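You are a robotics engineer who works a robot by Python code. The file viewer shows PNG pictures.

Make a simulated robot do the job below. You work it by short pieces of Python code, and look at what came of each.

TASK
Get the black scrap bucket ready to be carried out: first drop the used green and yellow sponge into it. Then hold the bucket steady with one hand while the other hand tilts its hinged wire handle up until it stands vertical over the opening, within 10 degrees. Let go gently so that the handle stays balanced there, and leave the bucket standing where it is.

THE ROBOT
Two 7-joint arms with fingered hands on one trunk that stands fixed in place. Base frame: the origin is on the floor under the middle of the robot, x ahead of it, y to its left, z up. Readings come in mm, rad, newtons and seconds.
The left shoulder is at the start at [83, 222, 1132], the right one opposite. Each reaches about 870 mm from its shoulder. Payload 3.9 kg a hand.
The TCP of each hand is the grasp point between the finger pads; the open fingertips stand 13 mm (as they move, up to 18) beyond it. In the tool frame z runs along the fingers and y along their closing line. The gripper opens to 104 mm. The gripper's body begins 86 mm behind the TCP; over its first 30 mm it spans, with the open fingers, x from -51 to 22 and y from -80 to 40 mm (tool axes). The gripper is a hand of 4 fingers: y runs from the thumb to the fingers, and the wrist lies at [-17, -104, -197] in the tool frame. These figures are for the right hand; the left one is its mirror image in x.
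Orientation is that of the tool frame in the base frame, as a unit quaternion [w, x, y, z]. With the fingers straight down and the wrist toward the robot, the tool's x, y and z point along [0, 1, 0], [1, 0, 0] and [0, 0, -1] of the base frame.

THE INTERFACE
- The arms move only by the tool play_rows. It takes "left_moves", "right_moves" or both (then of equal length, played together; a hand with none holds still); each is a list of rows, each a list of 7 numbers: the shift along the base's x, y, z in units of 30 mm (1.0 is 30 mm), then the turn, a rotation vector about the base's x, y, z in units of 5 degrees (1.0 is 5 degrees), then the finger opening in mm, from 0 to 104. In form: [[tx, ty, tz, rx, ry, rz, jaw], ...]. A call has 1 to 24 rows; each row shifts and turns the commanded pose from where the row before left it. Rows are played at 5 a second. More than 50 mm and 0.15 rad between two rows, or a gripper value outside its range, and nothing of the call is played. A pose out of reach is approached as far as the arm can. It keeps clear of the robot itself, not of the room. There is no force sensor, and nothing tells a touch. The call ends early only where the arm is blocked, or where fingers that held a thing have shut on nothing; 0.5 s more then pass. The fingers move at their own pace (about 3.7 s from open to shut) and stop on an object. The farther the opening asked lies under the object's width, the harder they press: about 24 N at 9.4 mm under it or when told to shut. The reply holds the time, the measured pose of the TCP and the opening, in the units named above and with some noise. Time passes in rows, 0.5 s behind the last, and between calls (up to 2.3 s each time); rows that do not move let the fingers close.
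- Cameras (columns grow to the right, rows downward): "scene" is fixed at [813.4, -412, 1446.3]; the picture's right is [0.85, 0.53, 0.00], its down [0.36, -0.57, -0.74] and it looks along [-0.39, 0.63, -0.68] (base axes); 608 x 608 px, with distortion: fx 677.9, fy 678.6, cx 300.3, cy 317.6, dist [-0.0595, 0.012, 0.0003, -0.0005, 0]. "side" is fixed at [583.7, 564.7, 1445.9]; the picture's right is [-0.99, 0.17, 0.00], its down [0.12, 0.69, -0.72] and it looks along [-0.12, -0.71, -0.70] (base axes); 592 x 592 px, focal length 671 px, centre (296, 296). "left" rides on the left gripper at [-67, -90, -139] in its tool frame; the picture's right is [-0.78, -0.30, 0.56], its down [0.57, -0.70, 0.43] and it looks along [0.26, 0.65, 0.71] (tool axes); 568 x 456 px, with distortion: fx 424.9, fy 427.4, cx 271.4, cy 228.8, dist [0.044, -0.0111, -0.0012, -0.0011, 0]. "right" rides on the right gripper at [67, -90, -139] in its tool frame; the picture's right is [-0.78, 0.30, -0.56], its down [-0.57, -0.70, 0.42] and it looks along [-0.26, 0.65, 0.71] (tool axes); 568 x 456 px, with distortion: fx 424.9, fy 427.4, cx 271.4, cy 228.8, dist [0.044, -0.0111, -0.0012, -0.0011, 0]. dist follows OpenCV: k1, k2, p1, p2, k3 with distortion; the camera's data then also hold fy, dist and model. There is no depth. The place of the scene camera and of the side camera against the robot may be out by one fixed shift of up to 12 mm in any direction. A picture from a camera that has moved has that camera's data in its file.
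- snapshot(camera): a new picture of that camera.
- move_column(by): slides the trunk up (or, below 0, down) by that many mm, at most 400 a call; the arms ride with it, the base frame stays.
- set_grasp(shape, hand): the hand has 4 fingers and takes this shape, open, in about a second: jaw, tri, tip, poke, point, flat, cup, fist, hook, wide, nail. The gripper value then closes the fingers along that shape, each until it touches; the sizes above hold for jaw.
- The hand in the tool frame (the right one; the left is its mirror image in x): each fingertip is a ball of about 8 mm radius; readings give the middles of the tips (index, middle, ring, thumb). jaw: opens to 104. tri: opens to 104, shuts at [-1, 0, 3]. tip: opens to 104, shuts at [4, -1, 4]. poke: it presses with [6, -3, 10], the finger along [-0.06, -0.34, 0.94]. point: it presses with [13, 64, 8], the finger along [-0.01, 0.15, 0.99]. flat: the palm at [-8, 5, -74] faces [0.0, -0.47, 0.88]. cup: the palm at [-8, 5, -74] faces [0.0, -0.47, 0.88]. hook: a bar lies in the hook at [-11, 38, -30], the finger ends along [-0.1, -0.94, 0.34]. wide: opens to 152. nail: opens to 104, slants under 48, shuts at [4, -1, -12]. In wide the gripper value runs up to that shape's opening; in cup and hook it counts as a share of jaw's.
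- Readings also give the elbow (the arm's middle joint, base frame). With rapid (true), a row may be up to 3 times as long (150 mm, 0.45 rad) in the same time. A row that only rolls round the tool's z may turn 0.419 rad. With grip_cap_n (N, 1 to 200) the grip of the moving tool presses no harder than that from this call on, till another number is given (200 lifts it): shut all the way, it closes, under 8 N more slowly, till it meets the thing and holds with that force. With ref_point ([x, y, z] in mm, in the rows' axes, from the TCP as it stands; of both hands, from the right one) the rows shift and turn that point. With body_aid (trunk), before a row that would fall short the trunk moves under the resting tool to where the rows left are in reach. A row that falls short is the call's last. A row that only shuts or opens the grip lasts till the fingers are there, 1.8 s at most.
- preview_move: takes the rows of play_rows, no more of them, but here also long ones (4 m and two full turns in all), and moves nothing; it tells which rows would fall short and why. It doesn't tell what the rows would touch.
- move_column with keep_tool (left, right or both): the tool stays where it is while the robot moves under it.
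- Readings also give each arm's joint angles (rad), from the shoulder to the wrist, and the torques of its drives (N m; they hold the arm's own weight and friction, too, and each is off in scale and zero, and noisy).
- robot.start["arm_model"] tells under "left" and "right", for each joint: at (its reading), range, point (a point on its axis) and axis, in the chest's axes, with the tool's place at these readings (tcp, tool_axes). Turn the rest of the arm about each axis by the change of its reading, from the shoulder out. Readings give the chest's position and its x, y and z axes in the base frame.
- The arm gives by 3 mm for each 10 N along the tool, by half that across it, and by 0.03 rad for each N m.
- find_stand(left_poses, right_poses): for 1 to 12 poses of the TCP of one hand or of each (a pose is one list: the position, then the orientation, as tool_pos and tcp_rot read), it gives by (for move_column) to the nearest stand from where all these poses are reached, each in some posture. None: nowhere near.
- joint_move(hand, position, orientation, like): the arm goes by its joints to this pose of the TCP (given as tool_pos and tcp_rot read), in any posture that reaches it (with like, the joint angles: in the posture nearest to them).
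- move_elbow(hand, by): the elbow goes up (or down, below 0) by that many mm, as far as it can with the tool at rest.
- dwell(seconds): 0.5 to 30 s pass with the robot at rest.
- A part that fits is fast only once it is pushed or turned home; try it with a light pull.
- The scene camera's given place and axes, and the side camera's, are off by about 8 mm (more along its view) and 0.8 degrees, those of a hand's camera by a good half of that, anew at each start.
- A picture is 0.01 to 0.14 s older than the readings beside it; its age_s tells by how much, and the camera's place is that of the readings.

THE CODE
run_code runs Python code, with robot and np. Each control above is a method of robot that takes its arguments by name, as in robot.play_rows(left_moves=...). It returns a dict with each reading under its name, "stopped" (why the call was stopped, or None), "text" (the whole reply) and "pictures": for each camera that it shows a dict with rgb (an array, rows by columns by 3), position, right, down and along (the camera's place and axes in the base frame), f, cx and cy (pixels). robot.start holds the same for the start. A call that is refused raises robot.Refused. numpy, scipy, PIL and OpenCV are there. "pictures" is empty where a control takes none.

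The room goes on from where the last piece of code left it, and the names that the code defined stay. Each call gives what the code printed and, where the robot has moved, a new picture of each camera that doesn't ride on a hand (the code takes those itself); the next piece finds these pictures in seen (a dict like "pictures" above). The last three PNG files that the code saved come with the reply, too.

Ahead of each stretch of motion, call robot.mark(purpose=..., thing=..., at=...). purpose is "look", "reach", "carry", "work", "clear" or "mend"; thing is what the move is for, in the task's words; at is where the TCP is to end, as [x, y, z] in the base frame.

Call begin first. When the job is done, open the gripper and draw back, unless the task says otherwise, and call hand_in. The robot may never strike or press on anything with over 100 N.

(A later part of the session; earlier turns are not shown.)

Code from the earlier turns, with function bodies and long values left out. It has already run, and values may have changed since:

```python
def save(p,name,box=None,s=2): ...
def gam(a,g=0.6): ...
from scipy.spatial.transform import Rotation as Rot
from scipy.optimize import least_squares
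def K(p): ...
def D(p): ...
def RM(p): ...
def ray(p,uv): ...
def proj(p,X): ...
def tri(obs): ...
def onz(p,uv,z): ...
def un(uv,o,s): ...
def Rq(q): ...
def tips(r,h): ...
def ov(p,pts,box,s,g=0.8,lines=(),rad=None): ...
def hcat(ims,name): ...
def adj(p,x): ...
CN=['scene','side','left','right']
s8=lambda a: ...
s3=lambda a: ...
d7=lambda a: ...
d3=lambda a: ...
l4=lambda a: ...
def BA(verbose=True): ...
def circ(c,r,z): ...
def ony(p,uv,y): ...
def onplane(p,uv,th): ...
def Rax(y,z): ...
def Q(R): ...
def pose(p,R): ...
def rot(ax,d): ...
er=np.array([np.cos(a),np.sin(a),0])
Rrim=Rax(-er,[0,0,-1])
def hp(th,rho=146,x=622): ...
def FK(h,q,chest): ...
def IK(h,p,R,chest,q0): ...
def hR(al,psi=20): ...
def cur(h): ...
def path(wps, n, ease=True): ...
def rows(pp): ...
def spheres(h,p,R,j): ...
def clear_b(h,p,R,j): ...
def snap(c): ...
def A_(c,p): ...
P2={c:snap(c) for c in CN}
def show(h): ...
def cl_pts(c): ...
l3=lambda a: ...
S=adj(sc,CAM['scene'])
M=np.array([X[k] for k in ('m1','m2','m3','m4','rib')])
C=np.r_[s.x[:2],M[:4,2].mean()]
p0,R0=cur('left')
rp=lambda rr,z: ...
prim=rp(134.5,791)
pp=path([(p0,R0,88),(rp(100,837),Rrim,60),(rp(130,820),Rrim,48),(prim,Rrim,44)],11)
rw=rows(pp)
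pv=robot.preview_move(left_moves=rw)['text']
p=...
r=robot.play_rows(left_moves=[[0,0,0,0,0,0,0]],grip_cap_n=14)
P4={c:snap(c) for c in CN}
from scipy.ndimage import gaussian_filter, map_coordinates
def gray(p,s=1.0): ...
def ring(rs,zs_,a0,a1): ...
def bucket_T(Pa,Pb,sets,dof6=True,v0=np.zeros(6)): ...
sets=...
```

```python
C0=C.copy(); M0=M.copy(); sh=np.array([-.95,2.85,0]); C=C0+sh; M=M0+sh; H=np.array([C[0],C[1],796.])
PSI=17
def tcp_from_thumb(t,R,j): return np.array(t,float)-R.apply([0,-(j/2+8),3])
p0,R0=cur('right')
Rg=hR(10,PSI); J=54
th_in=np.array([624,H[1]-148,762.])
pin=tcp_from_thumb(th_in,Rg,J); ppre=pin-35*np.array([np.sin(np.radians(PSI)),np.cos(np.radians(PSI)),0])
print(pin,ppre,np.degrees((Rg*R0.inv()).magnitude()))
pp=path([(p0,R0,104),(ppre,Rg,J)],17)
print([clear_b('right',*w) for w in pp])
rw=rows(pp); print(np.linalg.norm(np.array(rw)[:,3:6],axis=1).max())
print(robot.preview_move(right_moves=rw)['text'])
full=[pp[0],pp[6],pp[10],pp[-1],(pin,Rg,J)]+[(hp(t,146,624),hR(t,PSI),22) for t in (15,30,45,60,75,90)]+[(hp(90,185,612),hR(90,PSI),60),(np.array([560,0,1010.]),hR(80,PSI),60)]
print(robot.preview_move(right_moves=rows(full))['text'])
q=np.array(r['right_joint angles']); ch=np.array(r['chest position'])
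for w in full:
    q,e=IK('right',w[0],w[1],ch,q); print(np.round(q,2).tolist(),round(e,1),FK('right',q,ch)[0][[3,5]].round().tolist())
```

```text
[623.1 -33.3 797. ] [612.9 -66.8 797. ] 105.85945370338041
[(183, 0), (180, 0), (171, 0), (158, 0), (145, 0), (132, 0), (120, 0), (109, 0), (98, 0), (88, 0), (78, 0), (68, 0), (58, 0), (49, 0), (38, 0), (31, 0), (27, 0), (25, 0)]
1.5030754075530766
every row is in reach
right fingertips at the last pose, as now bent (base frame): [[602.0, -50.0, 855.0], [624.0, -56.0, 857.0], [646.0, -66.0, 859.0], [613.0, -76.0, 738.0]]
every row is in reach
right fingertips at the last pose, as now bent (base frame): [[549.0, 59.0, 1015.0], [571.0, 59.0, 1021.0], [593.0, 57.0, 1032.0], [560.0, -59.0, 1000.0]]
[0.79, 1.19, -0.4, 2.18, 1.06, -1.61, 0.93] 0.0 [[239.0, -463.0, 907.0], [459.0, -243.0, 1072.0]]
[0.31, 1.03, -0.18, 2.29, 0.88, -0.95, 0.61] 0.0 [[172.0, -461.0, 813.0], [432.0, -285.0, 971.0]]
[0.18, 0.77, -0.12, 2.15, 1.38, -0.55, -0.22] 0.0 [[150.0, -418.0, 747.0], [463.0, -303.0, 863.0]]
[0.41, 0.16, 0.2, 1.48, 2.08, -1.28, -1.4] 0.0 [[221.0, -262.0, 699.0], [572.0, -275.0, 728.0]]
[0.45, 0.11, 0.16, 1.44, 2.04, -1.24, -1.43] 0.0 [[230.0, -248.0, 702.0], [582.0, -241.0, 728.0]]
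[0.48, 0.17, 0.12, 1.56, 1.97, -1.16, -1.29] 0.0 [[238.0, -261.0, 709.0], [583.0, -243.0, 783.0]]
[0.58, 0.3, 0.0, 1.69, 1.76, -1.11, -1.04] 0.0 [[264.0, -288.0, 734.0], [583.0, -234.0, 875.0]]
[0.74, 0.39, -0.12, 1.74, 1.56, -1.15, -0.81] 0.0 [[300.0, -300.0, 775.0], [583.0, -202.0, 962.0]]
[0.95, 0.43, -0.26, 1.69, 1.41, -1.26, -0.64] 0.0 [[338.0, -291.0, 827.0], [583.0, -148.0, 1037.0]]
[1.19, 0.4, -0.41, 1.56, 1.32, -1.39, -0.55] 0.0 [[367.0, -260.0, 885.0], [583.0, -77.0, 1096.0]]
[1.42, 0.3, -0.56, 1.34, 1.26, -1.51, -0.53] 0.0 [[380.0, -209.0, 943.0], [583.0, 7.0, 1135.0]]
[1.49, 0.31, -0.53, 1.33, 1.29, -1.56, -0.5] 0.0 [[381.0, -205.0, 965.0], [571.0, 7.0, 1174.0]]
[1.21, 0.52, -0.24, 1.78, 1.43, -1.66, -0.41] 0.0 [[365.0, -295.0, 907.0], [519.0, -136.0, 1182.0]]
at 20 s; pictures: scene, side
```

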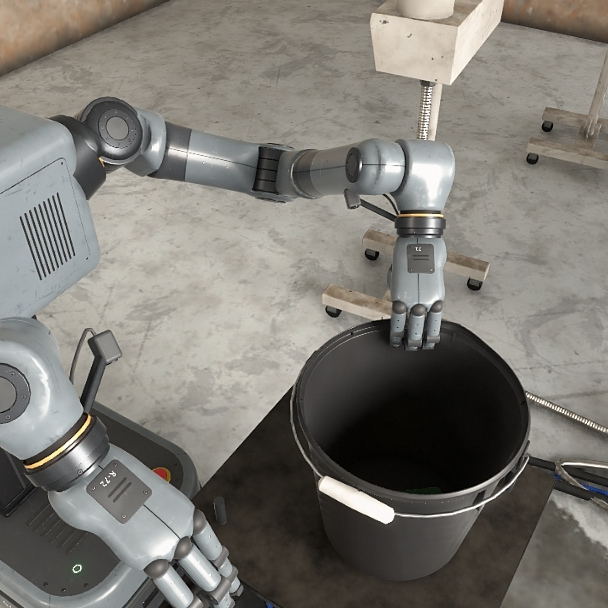

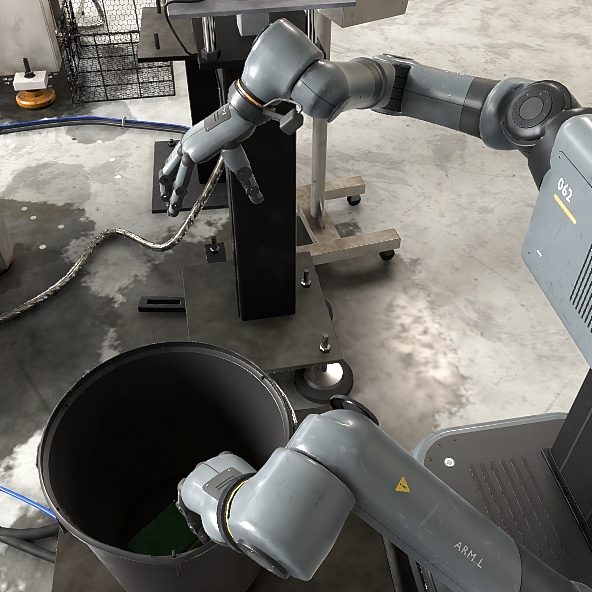

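```python
robot.mark(purpose='reach',thing='hinged wire handle',at=pin.tolist())
r=robot.play_rows(right_moves=rw); show('right'); print(r['left_tool_pos'],r['left_grip_width'])
P5={c:snap(c) for c in CN}; T5=tips(r,'right')
def wire(th,R=147.5):
    t=np.radians(np.linspace(0,180,61)); a=np.radians(th)
    return H+R*np.outer(np.cos(t),[1,0,0])+R*np.outer(np.sin(t),[0,-np.cos(a),np.sin(a)])
ov(A_('right',P5['right']),T5,(0,0,568,456),2.5,g=.7,lines=[circ(C,141,812)[45:],wire(-3)],rad=8).save('a.png')
ov(A_('scene',P5['scene']),T5,(200,400,450,608),4,g=.7,lines=[wire(-3)],rad=8).save('b.png')
```

```text
None 24.3
right tool_pos [612.7, -66.7, 796.2]
right tcp_rot [0.111, 0.093, 0.757, 0.637]
right grip_width 54.3
right fingertips [[9.8, 34.9, 3.9], [-10.1, 34.8, 3.6], [-33.9, 35.1, -0.2], [0.3, -35.0, 3.1]]
right joint angles [0.414, 0.318, 0.049, 1.447, 2.29, -1.175, -1.492]
right joint torques [14.71, 2.38, 4.21, 7.31, 1.3, -0.02, -0.07]
right elbow [221.9, -304.9, 709.3]
tips [[604.4, -54.3, 829.5], [623.4, -60.2, 830.4], [645.1, -70.5, 832.5], [613.3, -69.7, 761.2]] chest [0.2, 0.1, 947.3]
[583.3, 224.0, 788.8] 2.8
at 24 s; pictures: scene, side, a.png, b.png
```

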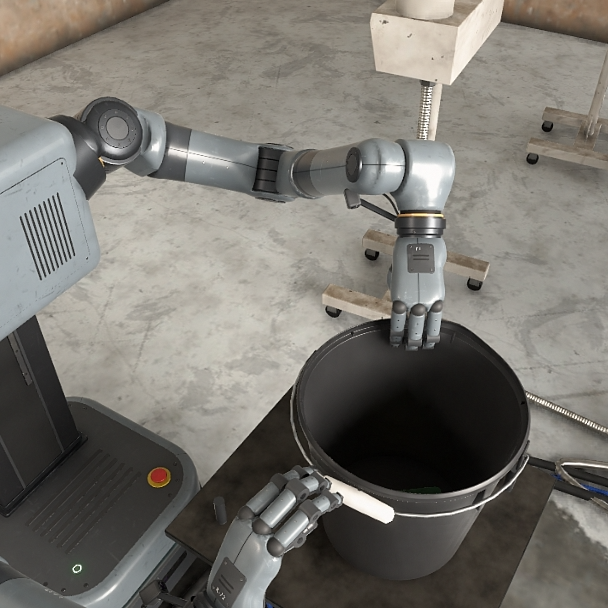

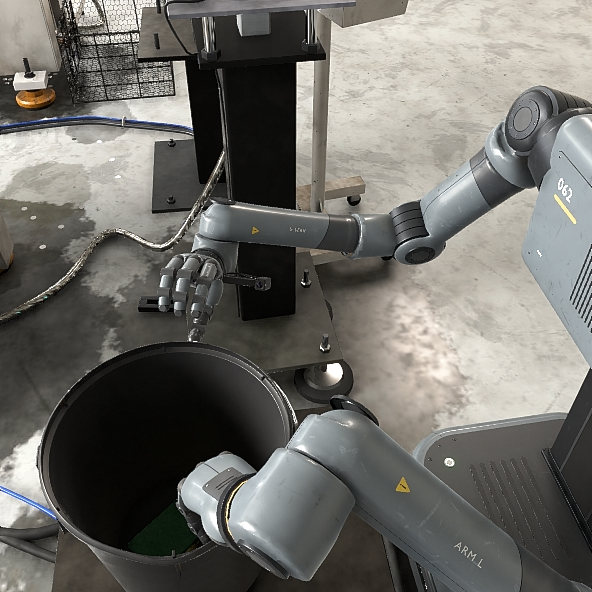

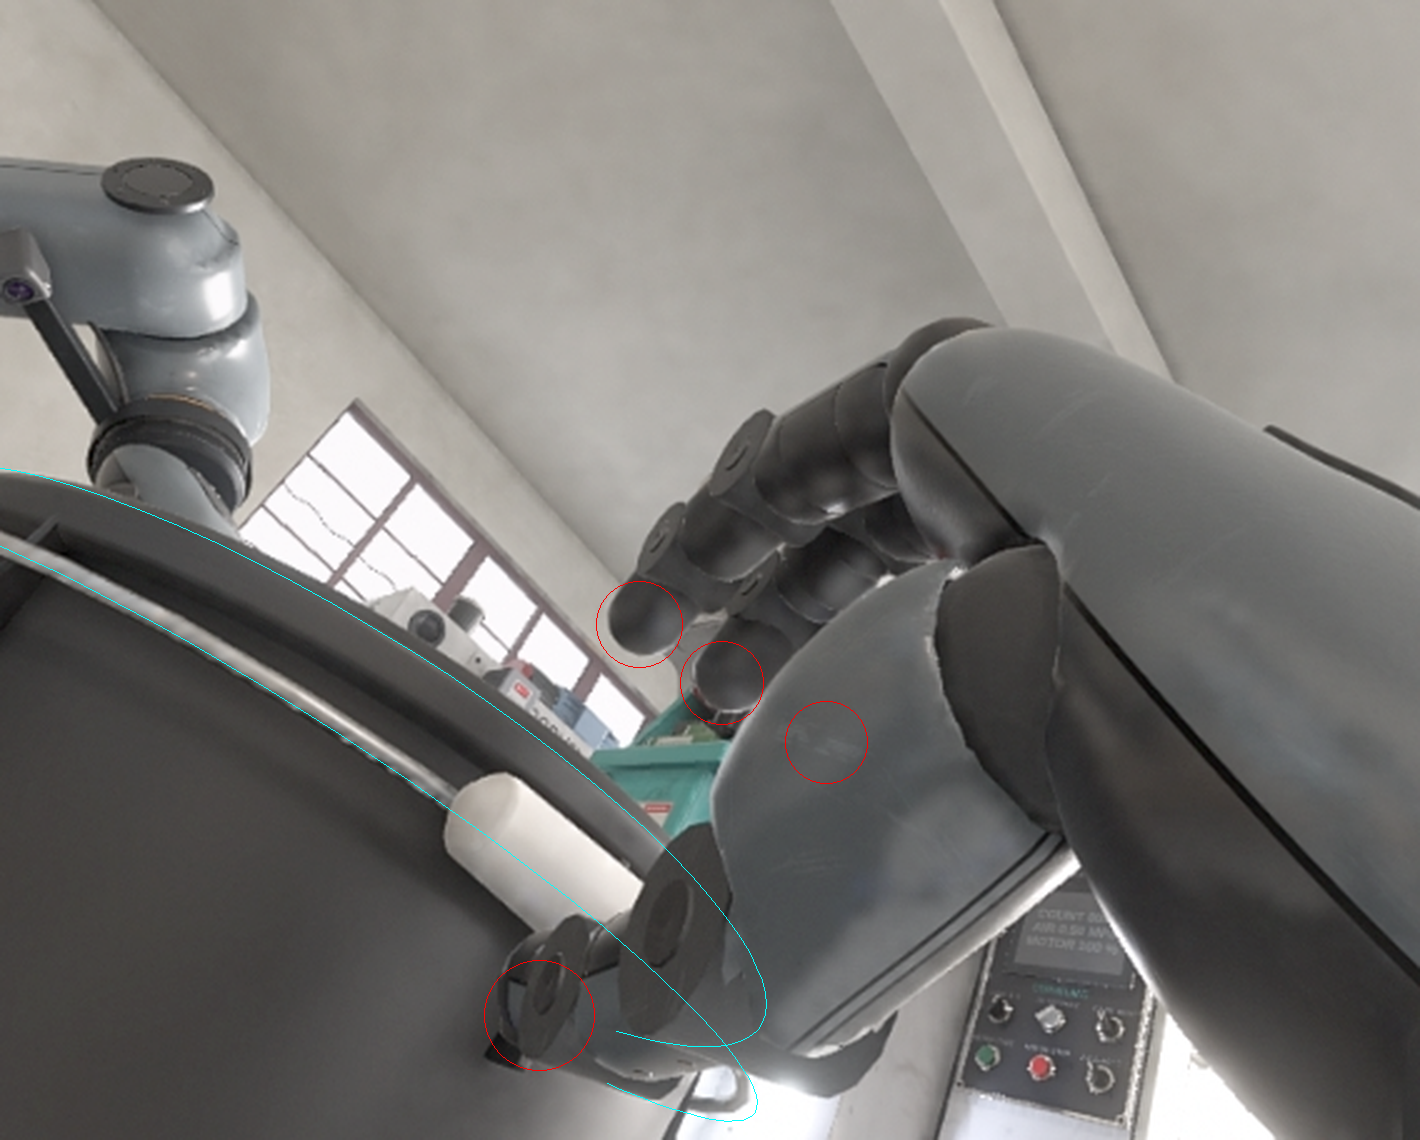

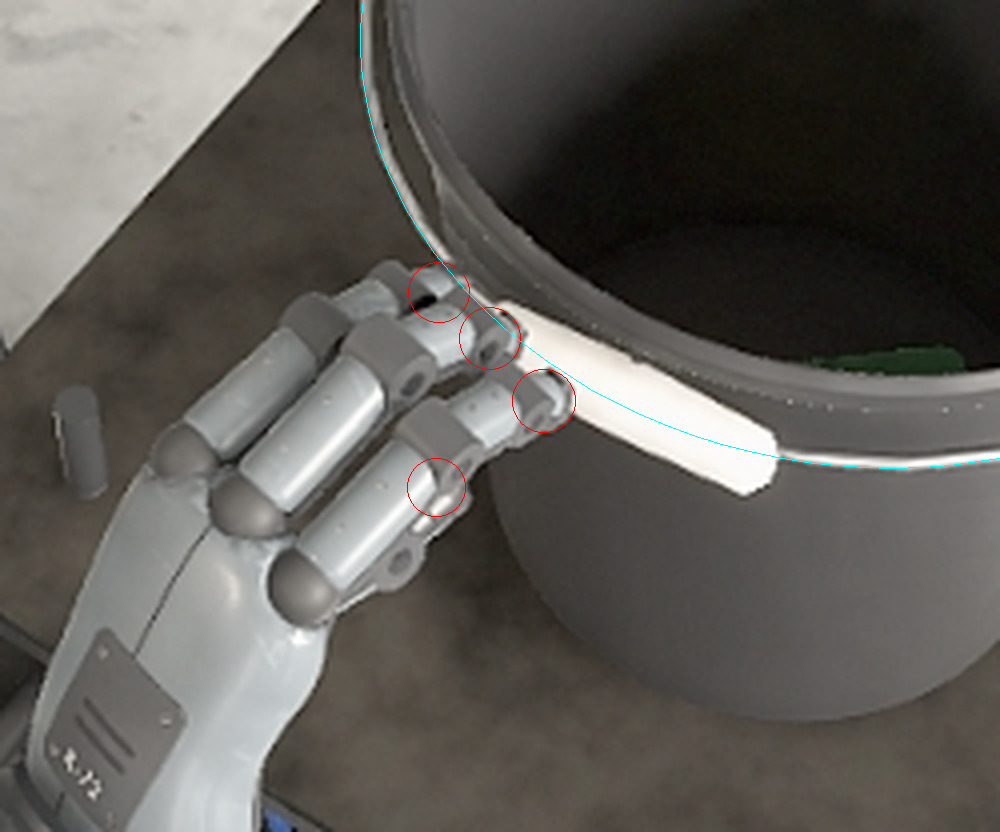

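```python
R5=A_('right',P5['right'])
rays=[(ray(S,un(u,(300,460),10))[0]+sh,ray(S,un(u,(300,460),10))[1]) for u in [(270,183),(900,500),(190,322),(820,652),(610,335),(525,515)]]
rays+=[ray(R5,un(u,(0,0),2.5)) for u in [(520,779),(640,880),(450,852),(540,932)]]
def gfit(rays,v0):
    def f(v):
        out=[]
        for o,d in rays:
            n=np.cross(d,[1,0,0]);n/=np.linalg.norm(n); out.append(abs((np.array([0,v[0],v[1]])-o)@n)-v[2])
        return out
    s=least_squares(f,v0); return s.x,s.fun
g,e=gfit(rays,[-33,790,10]); print(g,e,H,np.hypot(g[0]-H[1],g[1]-H[2]))
print('ends',ony(R5,un((481,815),(0,0),2.5),g[0]),onz(S,un((215,255),(300,460),10),g[1])+sh,onz(S,un((880,585),(300,460),10),g[1])+sh)
```

```text
[-34.6 790.2   9.3] [-0.5 -0.5 -0.7 -0.1  1.3  1.2 -0.8  0.4 -0.6  0.2] [649.8 111.5 796. ] 146.20292652199075
ends [608.1 -34.6 789.6] [609.6 -35.7 790.2] [691.  -34.7 790.2]
at 24 s; pictures: none, as the robot has not moved
```

```python
XT=625.5
def thumb_at(th,rt,off=17.3):
    a=np.radians(th); e=np.array([0,-np.cos(a),np.sin(a)]); t=np.array([0,np.sin(a),np.cos(a)])
    return np.r_[XT,H[1:]]+rt*e-off*t
p0,R0=cur('right')
pin=tcp_from_thumb([XT,-37.5,764],Rg,J)
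pp=path([(p0,R0,J),(pin,Rg,J)],5)
robot.mark(purpose='reach',thing='hinged wire handle',at=pin.tolist())
r=robot.play_rows(right_moves=rows(pp)); show('right')
p=snap('right'); im1=ov(A_('right',p),tips(r,'right'),(100,180,400,456),3,g=.7,rad=8)
tt=tips(r,'right')[3]
p0,R0=cur('right')
W=[(p0,R0,J),(tcp_from_thumb([XT,-38.7,788],Rg,52),Rg,52),(tcp_from_thumb([XT,-38.7,812],hR(14,PSI),44),hR(14,PSI),44),
(tcp_from_thumb(thumb_at(21,147),hR(21,PSI),34),hR(21,PSI),34),(tcp_from_thumb(thumb_at(30,143.5),hR(30,PSI),24),hR(30,PSI),24)]
pp=path(W,15); rw=rows(pp)
if r['stopped'] is None and np.linalg.norm(tt-[XT,-37.5,764])<3:
    robot.mark(purpose='work',thing='hinged wire handle',at=W[-1][0].tolist())
    r=robot.play_rows(right_moves=rw); show('right'); print(W[-1][0])
P6={c:snap(c) for c in CN}; T6=tips(r,'right')
hcat([im1,ov(A_('right',P6['right']),T6,(100,180,400,456),3,g=.7,lines=[wire(30)],rad=8)],'a.png')
hcat([ov(A_('scene',P6['scene']),T6,(270,300,550,600),3,g=.7,lines=[wire(30)],rad=8),ov(A_('side',P6['side']),T6,(20,230,320,530),3,g=.7,lines=[wire(30)],rad=8)],'b.png')
```

```text
None 25.6
right tool_pos [624.7, -34.7, 799.3]
right tcp_rot [0.115, 0.098, 0.756, 0.637]
right grip_width 54.3
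right fingertips [[9.8, 34.9, 3.9], [-10.1, 34.8, 3.6], [-33.9, 35.1, -0.2], [0.3, -35.0, 3.1]]
right joint angles [0.456, 0.267, 0.016, 1.424, 2.248, -1.124, -1.51]
right joint torques [14.66, 1.63, 3.88, 7.76, 1.13, 0.13, -0.14]
right elbow [231.4, -287.7, 711.4]
tips [[616.6, -22.2, 832.6], [635.5, -28.4, 833.5], [657.1, -38.9, 835.6], [625.3, -37.6, 764.3]] chest [0.2, 0.2, 947.3]
None 29.1
right tool_pos [625.3, -14.1, 872.2]
right tcp_rot [0.129, 0.072, 0.857, 0.494]
right grip_width 21.2
right fingertips [[7.9, 18.5, 3.9], [-10.5, 19.1, 3.7], [-31.1, 15.4, -0.3], [-0.1, -19.0, 2.9]]
right joint angles [0.618, 0.548, -0.187, 1.679, 2.032, -0.909, -1.122]
right joint torques [16.1, 2.67, 6.99, 6.49, 0.54, 0.71, -0.07]
right elbow [268.9, -347.6, 766.8]
tips [[618.8, 0.4, 885.2], [636.3, -4.1, 888.5], [654.9, -14.4, 890.3], [626.3, -21.3, 854.4]] chest [0.2, 0.2, 947.4]
[624.6 -14.  871.5]
at 29 s; pictures: scene, side, a.png, b.png
```

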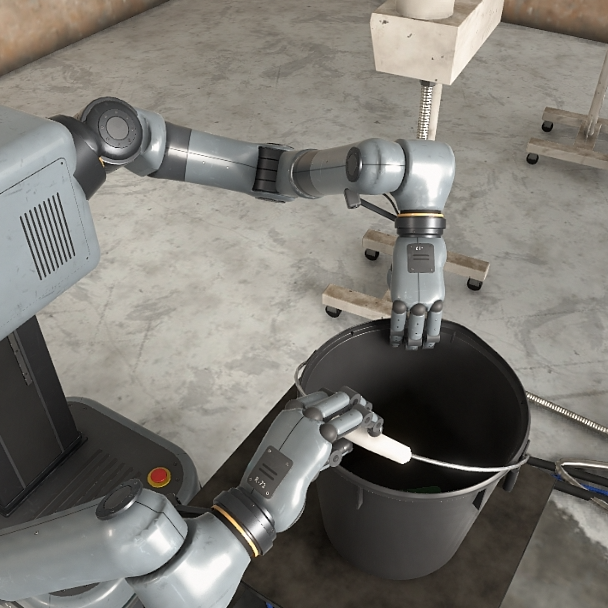

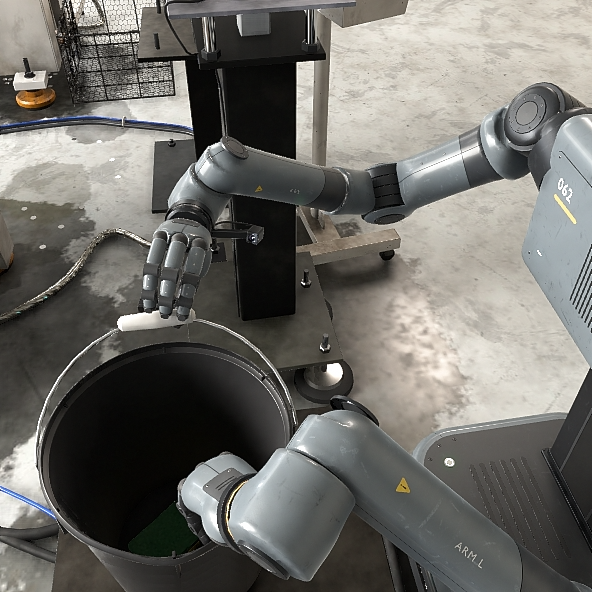

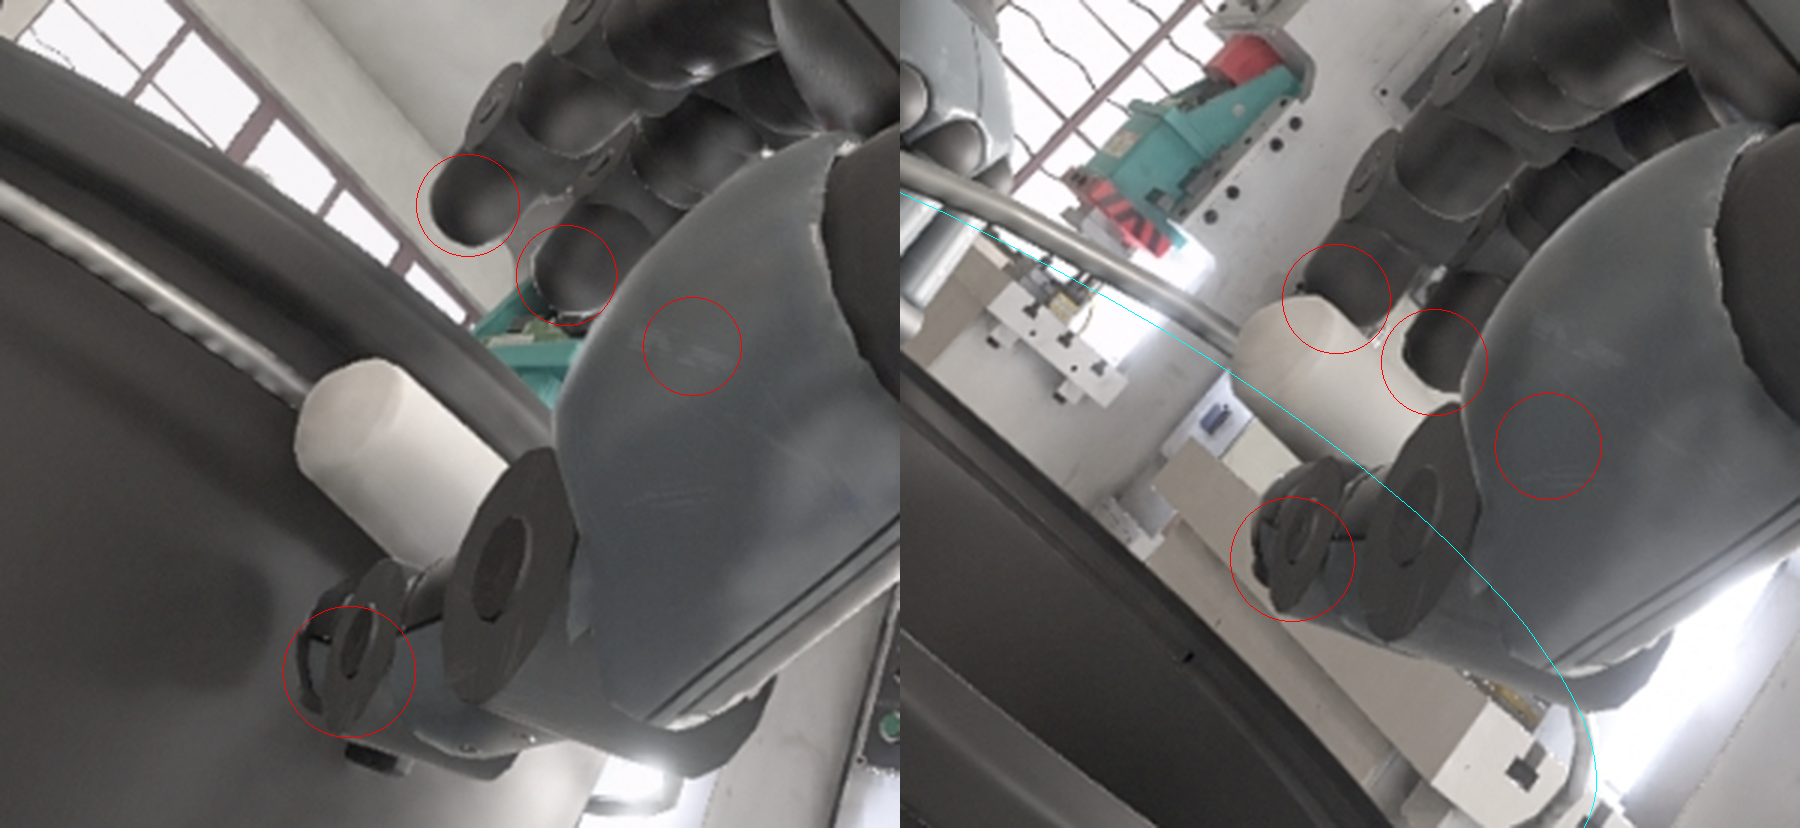

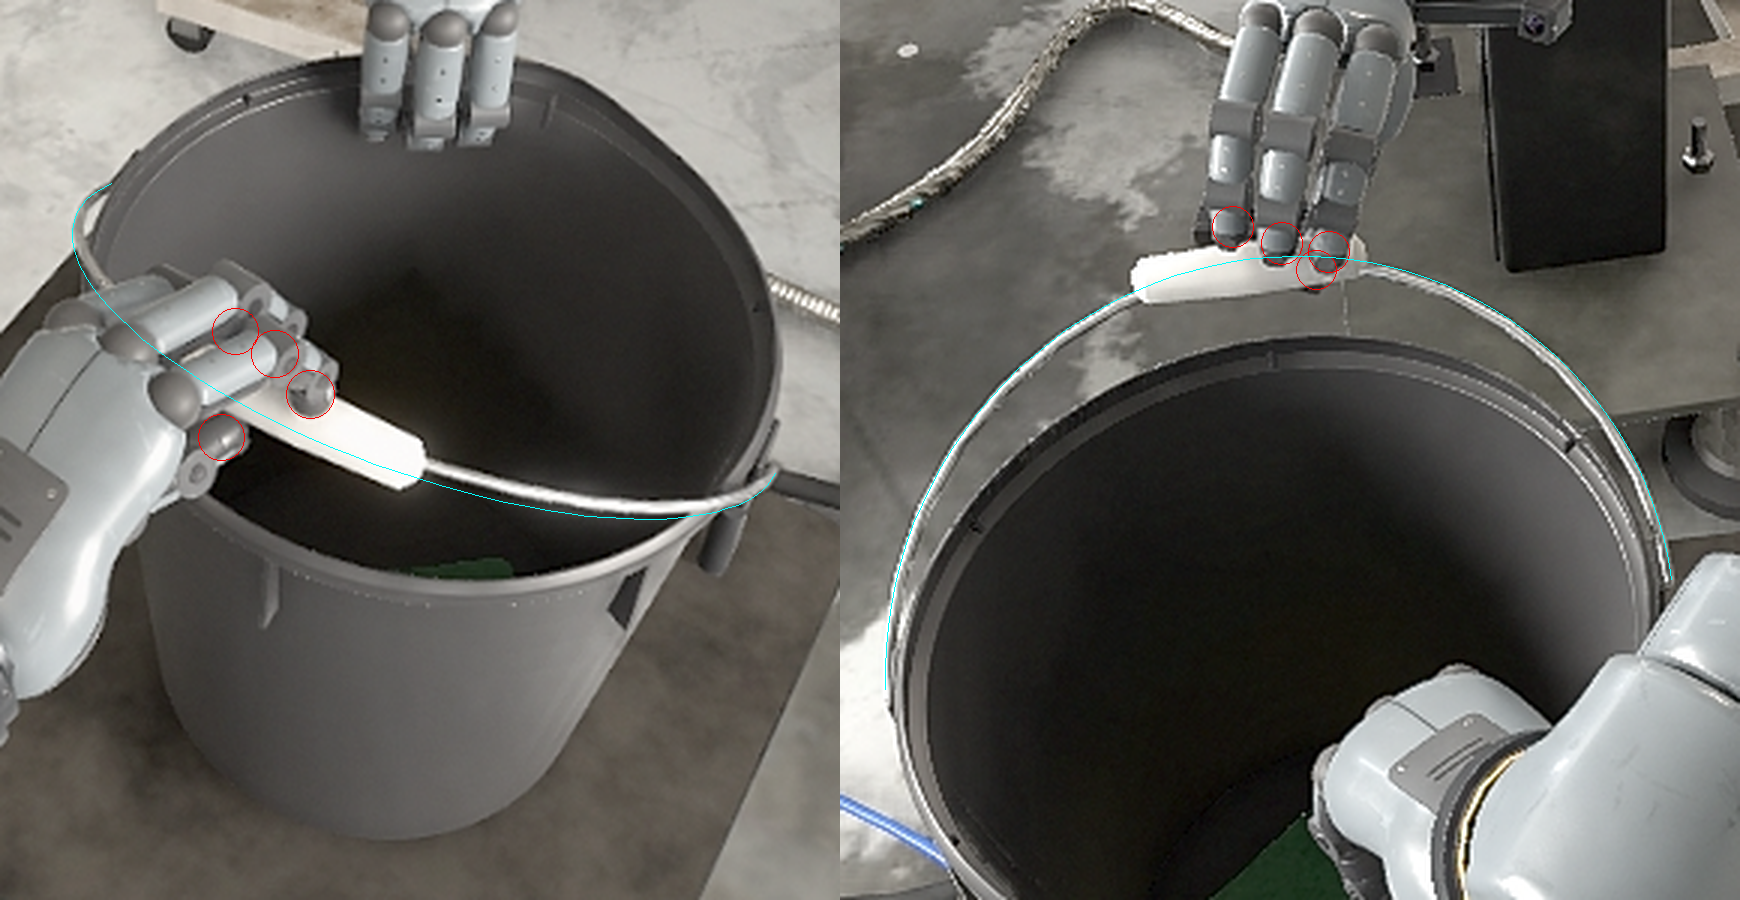

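```python
def wpts(t,v):
    th,hx,hy,hz,R=v; a=np.radians(th); t=np.radians(t)
    return np.array([hx,hy,hz])+R*np.outer(np.cos(t),[1,0,0])+R*np.outer(np.sin(t),[0,-np.cos(a),np.sin(a)])
def ridge(c,p,th,ts,w=7):
    pc=A_(c,p); g=gaussian_filter(p['rgb'].astype(float).mean(2),.8); v=[th,*H,147]
    uv=proj(pc,wpts(ts,v)); d=proj(pc,wpts(ts+.5,v))-uv; d/=np.linalg.norm(d,axis=1)[:,None]; n=np.c_[-d[:,1],d[:,0]]
    out=[]; s=np.arange(-w,w+.01,.2)
    for u,nn,t in zip(uv,n,ts):
        f=lambda o:map_coordinates(g,(u+np.outer(s+o,nn)).T[::-1],order=1)
        sc_=f(0)-np.maximum(f(-3),f(3)); i=sc_.argmax()
        if sc_[i]>20: out.append((pc,t,u+s[i]*nn,nn))
    return out
def fitw(groups,th0,free=False):
    def f(x):
        hh=x[len(groups):] if free else [*H,147]
        return np.array([(proj(pc,wpts(np.array([t]),[x[i],*hh]))[0]-u)@nn for i,G in enumerate(groups) for pc,t,u,nn in G])
    s=least_squares(f,list(th0)+([*H,147] if free else []),loss='cauchy',f_scale=.6); return np.round(s.x,2).tolist(),round(float(np.median(abs(s.fun))),2),len(s.fun)
G0=ridge('scene',P4['scene'],-2.3,np.r_[5:70:3,110:160:3].astype(float),4)
G1a=ridge('scene',P6['scene'],32,np.r_[20:70:3,150:172:3].astype(float),4); G1b=ridge('side',P6['side'],32,np.r_[20:70:3,110:175:3].astype(float),4)
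print(fitw([G1a],[32]),fitw([G1b],[32]),fitw([G0,G1a+G1b],[-2,32],True))
p0,R0=cur('right'); print(np.degrees(np.arctan2(p0[2]-H[2],H[1]-p0[1])),np.hypot(*(p0-H)[1:]))
sets2=[('scene',ring(np.arange(126,143,2),[804],-85,-35)),('scene',ring(np.arange(126,150,2),[804],15,95)),('scene',ring(np.arange(96,112,2),[547],-140,-10)),('side',ring(np.arange(126,146,2),[804],-150,95))]
print(bucket_T(P4,P6,sets2))
```

```text
([32.55], 0.42, 25) ([28.37], 0.89, 38) ([-2.27, 33.19, 650.39, 111.88, 793.17, 146.21], 0.31, 102)
31.25474627518105 146.86493220544367
([-0.32, 1.17, 0.04, 0.01, 0.02, -0.07], np.float64(0.5452637041712175))
at 29 s; pictures: none, as the robot has not moved
```

```python
H=np.array([649.9,112.4,793.8]); C=np.r_[H[:2],C[2]]
rho0=np.hypot(*(p0-H)[1:]); a0=np.degrees(np.arctan2(p0[2]-H[2],H[1]-p0[1])); print(rho0,a0)
n=20; k=np.arange(n)+.5; w=np.minimum(1,np.minimum(k/3,(n-k)/6)); u=np.r_[0,np.cumsum(w)]/w.sum()
dA=57.3
pp=[(hp(a0+dA*ui,rho0-1.5*min(1,i/2),p0[0]),rot('x',-dA*ui)*R0,24 if i<2 else 16) for i,ui in enumerate(u)]
rw=rows(pp); pv=robot.preview_move(right_moves=rw)['text']; print(pv,pp[-1][0])
if pv.startswith('every row'):
    robot.mark(purpose='work',thing='hinged wire handle',at=pp[-1][0].tolist())
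    r=robot.play_rows(right_moves=rw,grip_cap_n=3); show('right'); print(r['left_tool_pos'],r['left_grip_width'])
P7={c:snap(c) for c in CN}; T7=tips(r,'right')
hcat([ov(A_('left',P7['left']),[],(0,0,568,456),1.8,g=.7,lines=[wire(90,146.2)[45:]]),ov(A_('right',P7['right']),T7,(100,180,400,456),3,g=.7,lines=[wire(90,146.2)],rad=8)],'a.png')
hcat([ov(A_('scene',P7['scene']),T7,(270,230,550,530),3,g=.7,lines=[wire(90,146.2)],rad=8),ov(A_('side',P7['side']),T7,(20,260,320,560),3,g=.7,lines=[wire(90,146.2)],rad=8)],'b.png')
```

```text
148.82476272448753 31.789096748680684
every row is in reach
right fingertips at the last pose, as now bent (base frame): [[617.0, 131.0, 936.0], [636.0, 131.0, 942.0], [654.0, 130.0, 952.0], [625.0, 87.0, 938.0]] [625.3 110.1 941.1]
None 33.7
right tool_pos [625.4, 110.5, 942.1]
right tcp_rot [0.149, 0.0, 0.989, 0.02]
right grip_width 17.0
right fingertips [[8.7, 15.0, 4.1], [-11.1, 16.8, 3.7], [-29.5, 12.3, 1.5], [-0.1, -19.0, 2.9]]
right joint angles [1.527, 0.497, -0.805, 1.382, 1.532, -1.29, -0.499]
right joint torques [17.77, 3.65, 8.81, 1.04, -0.77, 0.66, -0.1]
right elbow [379.8, -248.8, 982.1]
tips [[618.2, 125.7, 936.2], [637.0, 127.4, 942.5], [654.0, 122.7, 949.8], [626.5, 91.6, 938.6]] chest [1.5, -0.3, 945.2]
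[583.1, 224.3, 788.8] 2.4
at 34 s; pictures: scene, side, a.png, b.png
```

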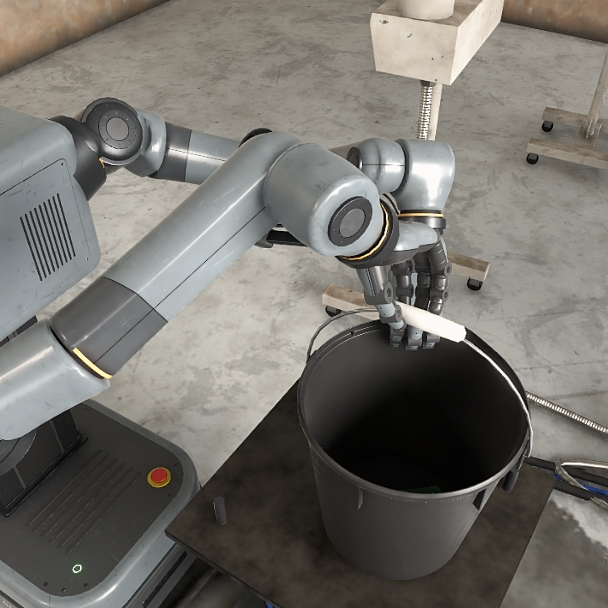

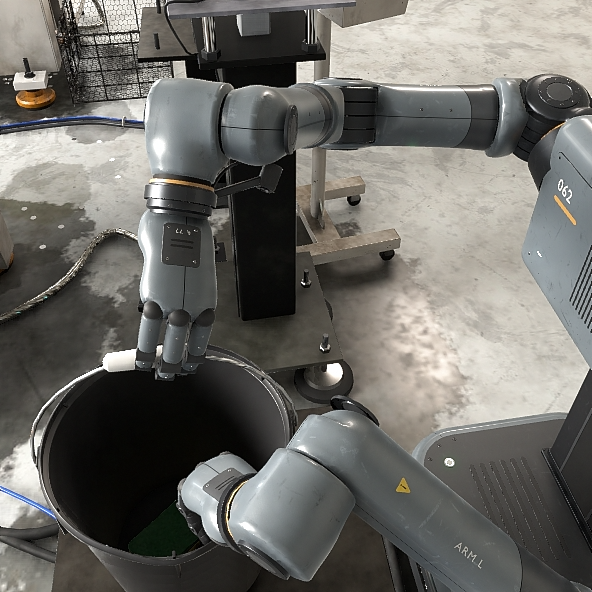

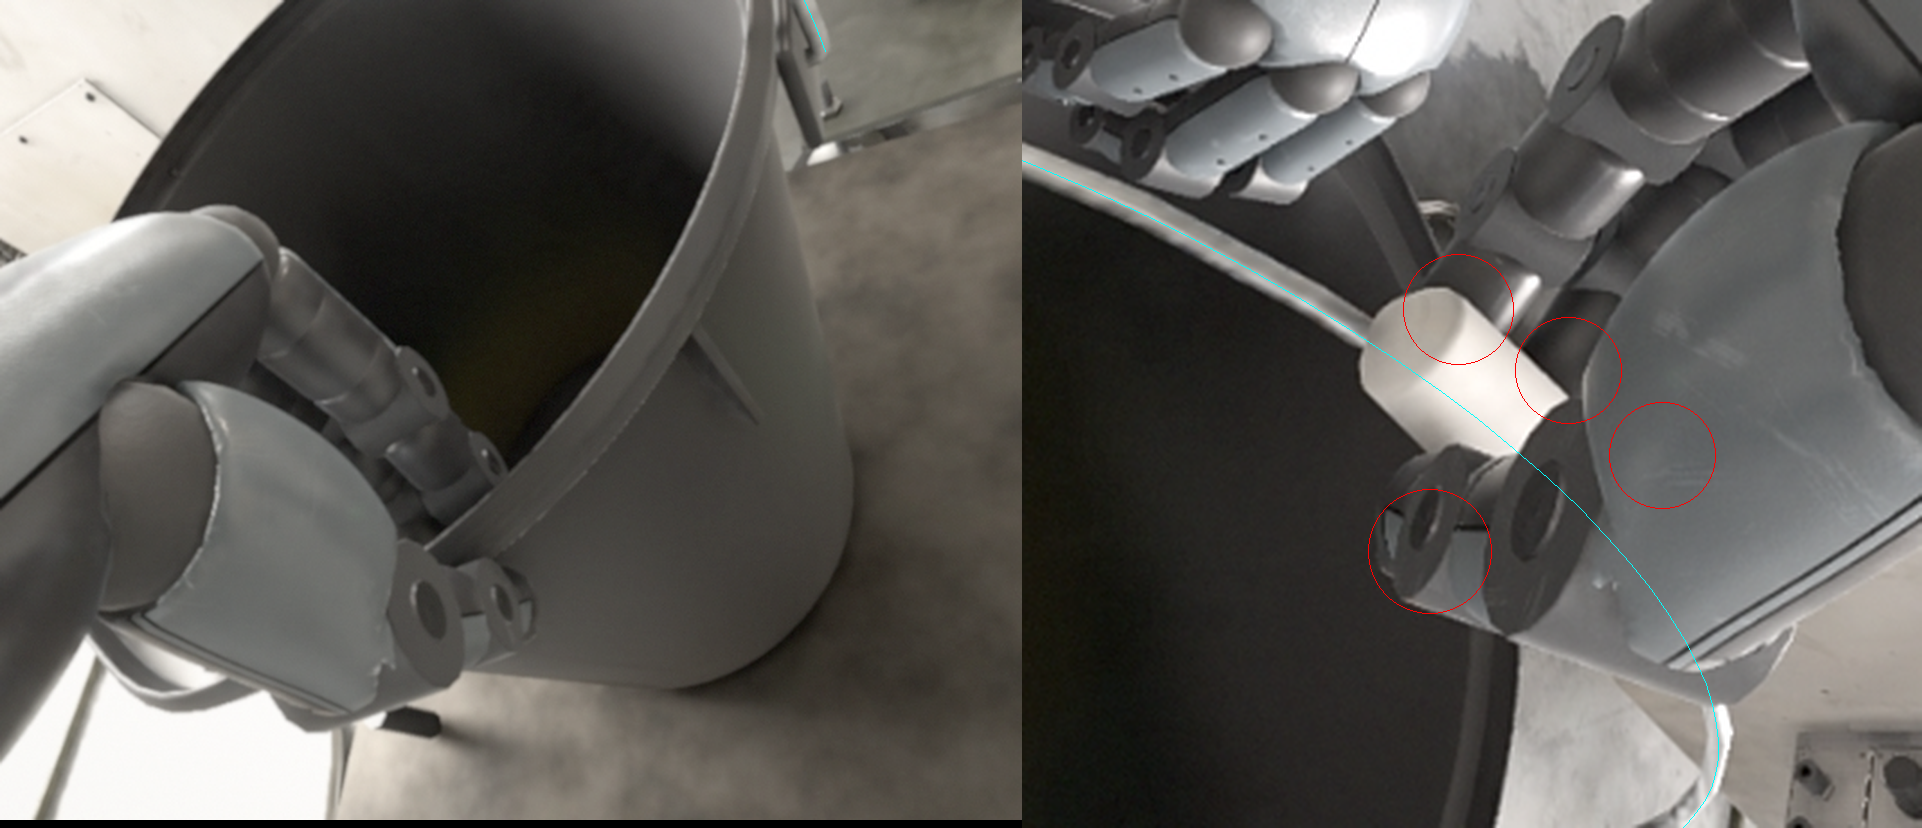

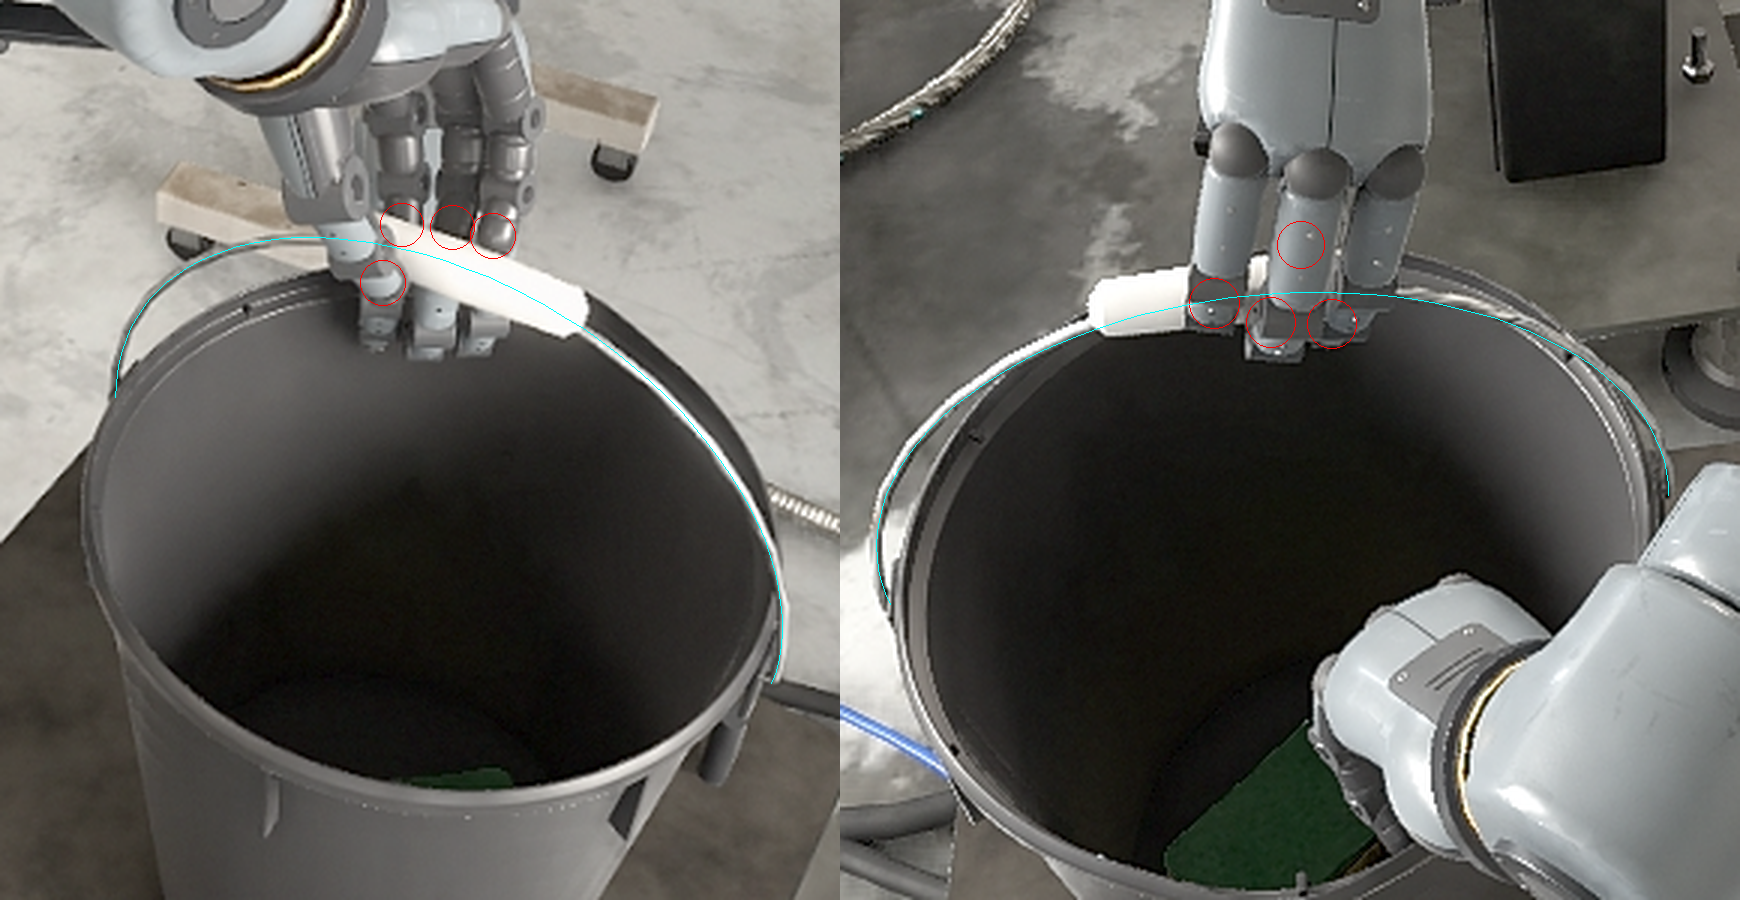

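```python
sets3=[('scene',ring(np.arange(126,143,2),[804],-160,-35)),('scene',ring(np.arange(96,112,2),[547],-140,-10)),('side',ring(np.arange(126,146,2),[804],-45,95))]
print(bucket_T(P4,P7,sets3))
Ga=ridge('scene',P7['scene'],90,np.r_[30:70:2].astype(float),4); Gb=ridge('side',P7['side'],89,np.r_[36:70:2,110:130:2].astype(float),4)
print(fitw([Ga],[90]),fitw([Gb],[89]),fitw([Ga+Gb],[90]),fitw([G1a+G1b,Ga+Gb],[33,90],True))
print(tri([(A_('scene',P7['scene']),un((578,313),(270,230),3)),(A_('side',P7['side']),un((255,308),(20,260),3))]),H)
```

```text
([-0.27, 1.07, 0.01, 0.03, -0.02, 0.05], np.float64(0.6483895764300978))
([89.69], 0.18, 20) ([88.75], 0.25, 26) ([89.17], 0.58, 46) ([31.68, 88.82, 650.56, 113.18, 795.86, 145.82], 0.17, 109)
(array([693.1, 110.4, 941.2]), [0.5, 0.5]) [649.9 112.4 793.8]
at 34 s; pictures: none, as the robot has not moved
```

```python
robot.mark(purpose='clear',thing='hinged wire handle',at=r['right_tool_pos'])
r=robot.play_rows(right_moves=[[0,0,0,0,0,0,j] for j in (20,24,29,35,42)]); show('right')
P8={c:snap(c) for c in CN}; T8=tips(r,'right')
def meas(Pn,th=89.3):
    Ga=ridge('scene',Pn['scene'],th,np.r_[30:70:2].astype(float),6); Gb=ridge('side',Pn['side'],th,np.r_[36:70:2,110:130:2].astype(float),6)
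    print(fitw([Ga],[th]),fitw([Gb],[th]))
meas(P8)
ov(A_('right',P8['right']),T8,(100,180,400,456),3,g=.7,lines=[wire(90,146.2)],rad=8).save('a.png')
hcat([ov(A_('scene',P8['scene']),T8,(270,230,550,530),3,g=.7,lines=[wire(90,146.2)],rad=8),ov(A_('side',P8['side']),T8,(20,260,320,560),3,g=.7,lines=[wire(90,146.2)],rad=8)],'b.png')
```

```text
None 35.9
right tool_pos [625.7, 110.5, 941.9]
right tcp_rot [0.149, 0.002, 0.989, 0.022]
right grip_width 40.1
right fingertips [[8.6, 28.4, 3.4], [-11.3, 28.4, 3.6], [-32.9, 29.2, 0.9], [0.3, -28.9, 3.0]]
right joint angles [1.527, 0.497, -0.805, 1.382, 1.532, -1.288, -0.497]
right joint torques [17.94, 3.8, 9.38, 1.13, -0.65, 0.74, -0.11]
right elbow [379.8, -248.8, 982.1]
tips [[618.4, 139.1, 937.4], [637.5, 138.9, 943.0], [657.3, 139.4, 952.0], [626.4, 81.8, 937.7]] chest [1.6, -0.3, 945.2]
([89.51], 0.22, 20) ([88.49], 0.27, 26)
at 36 s; pictures: scene, side, a.png, b.png
```

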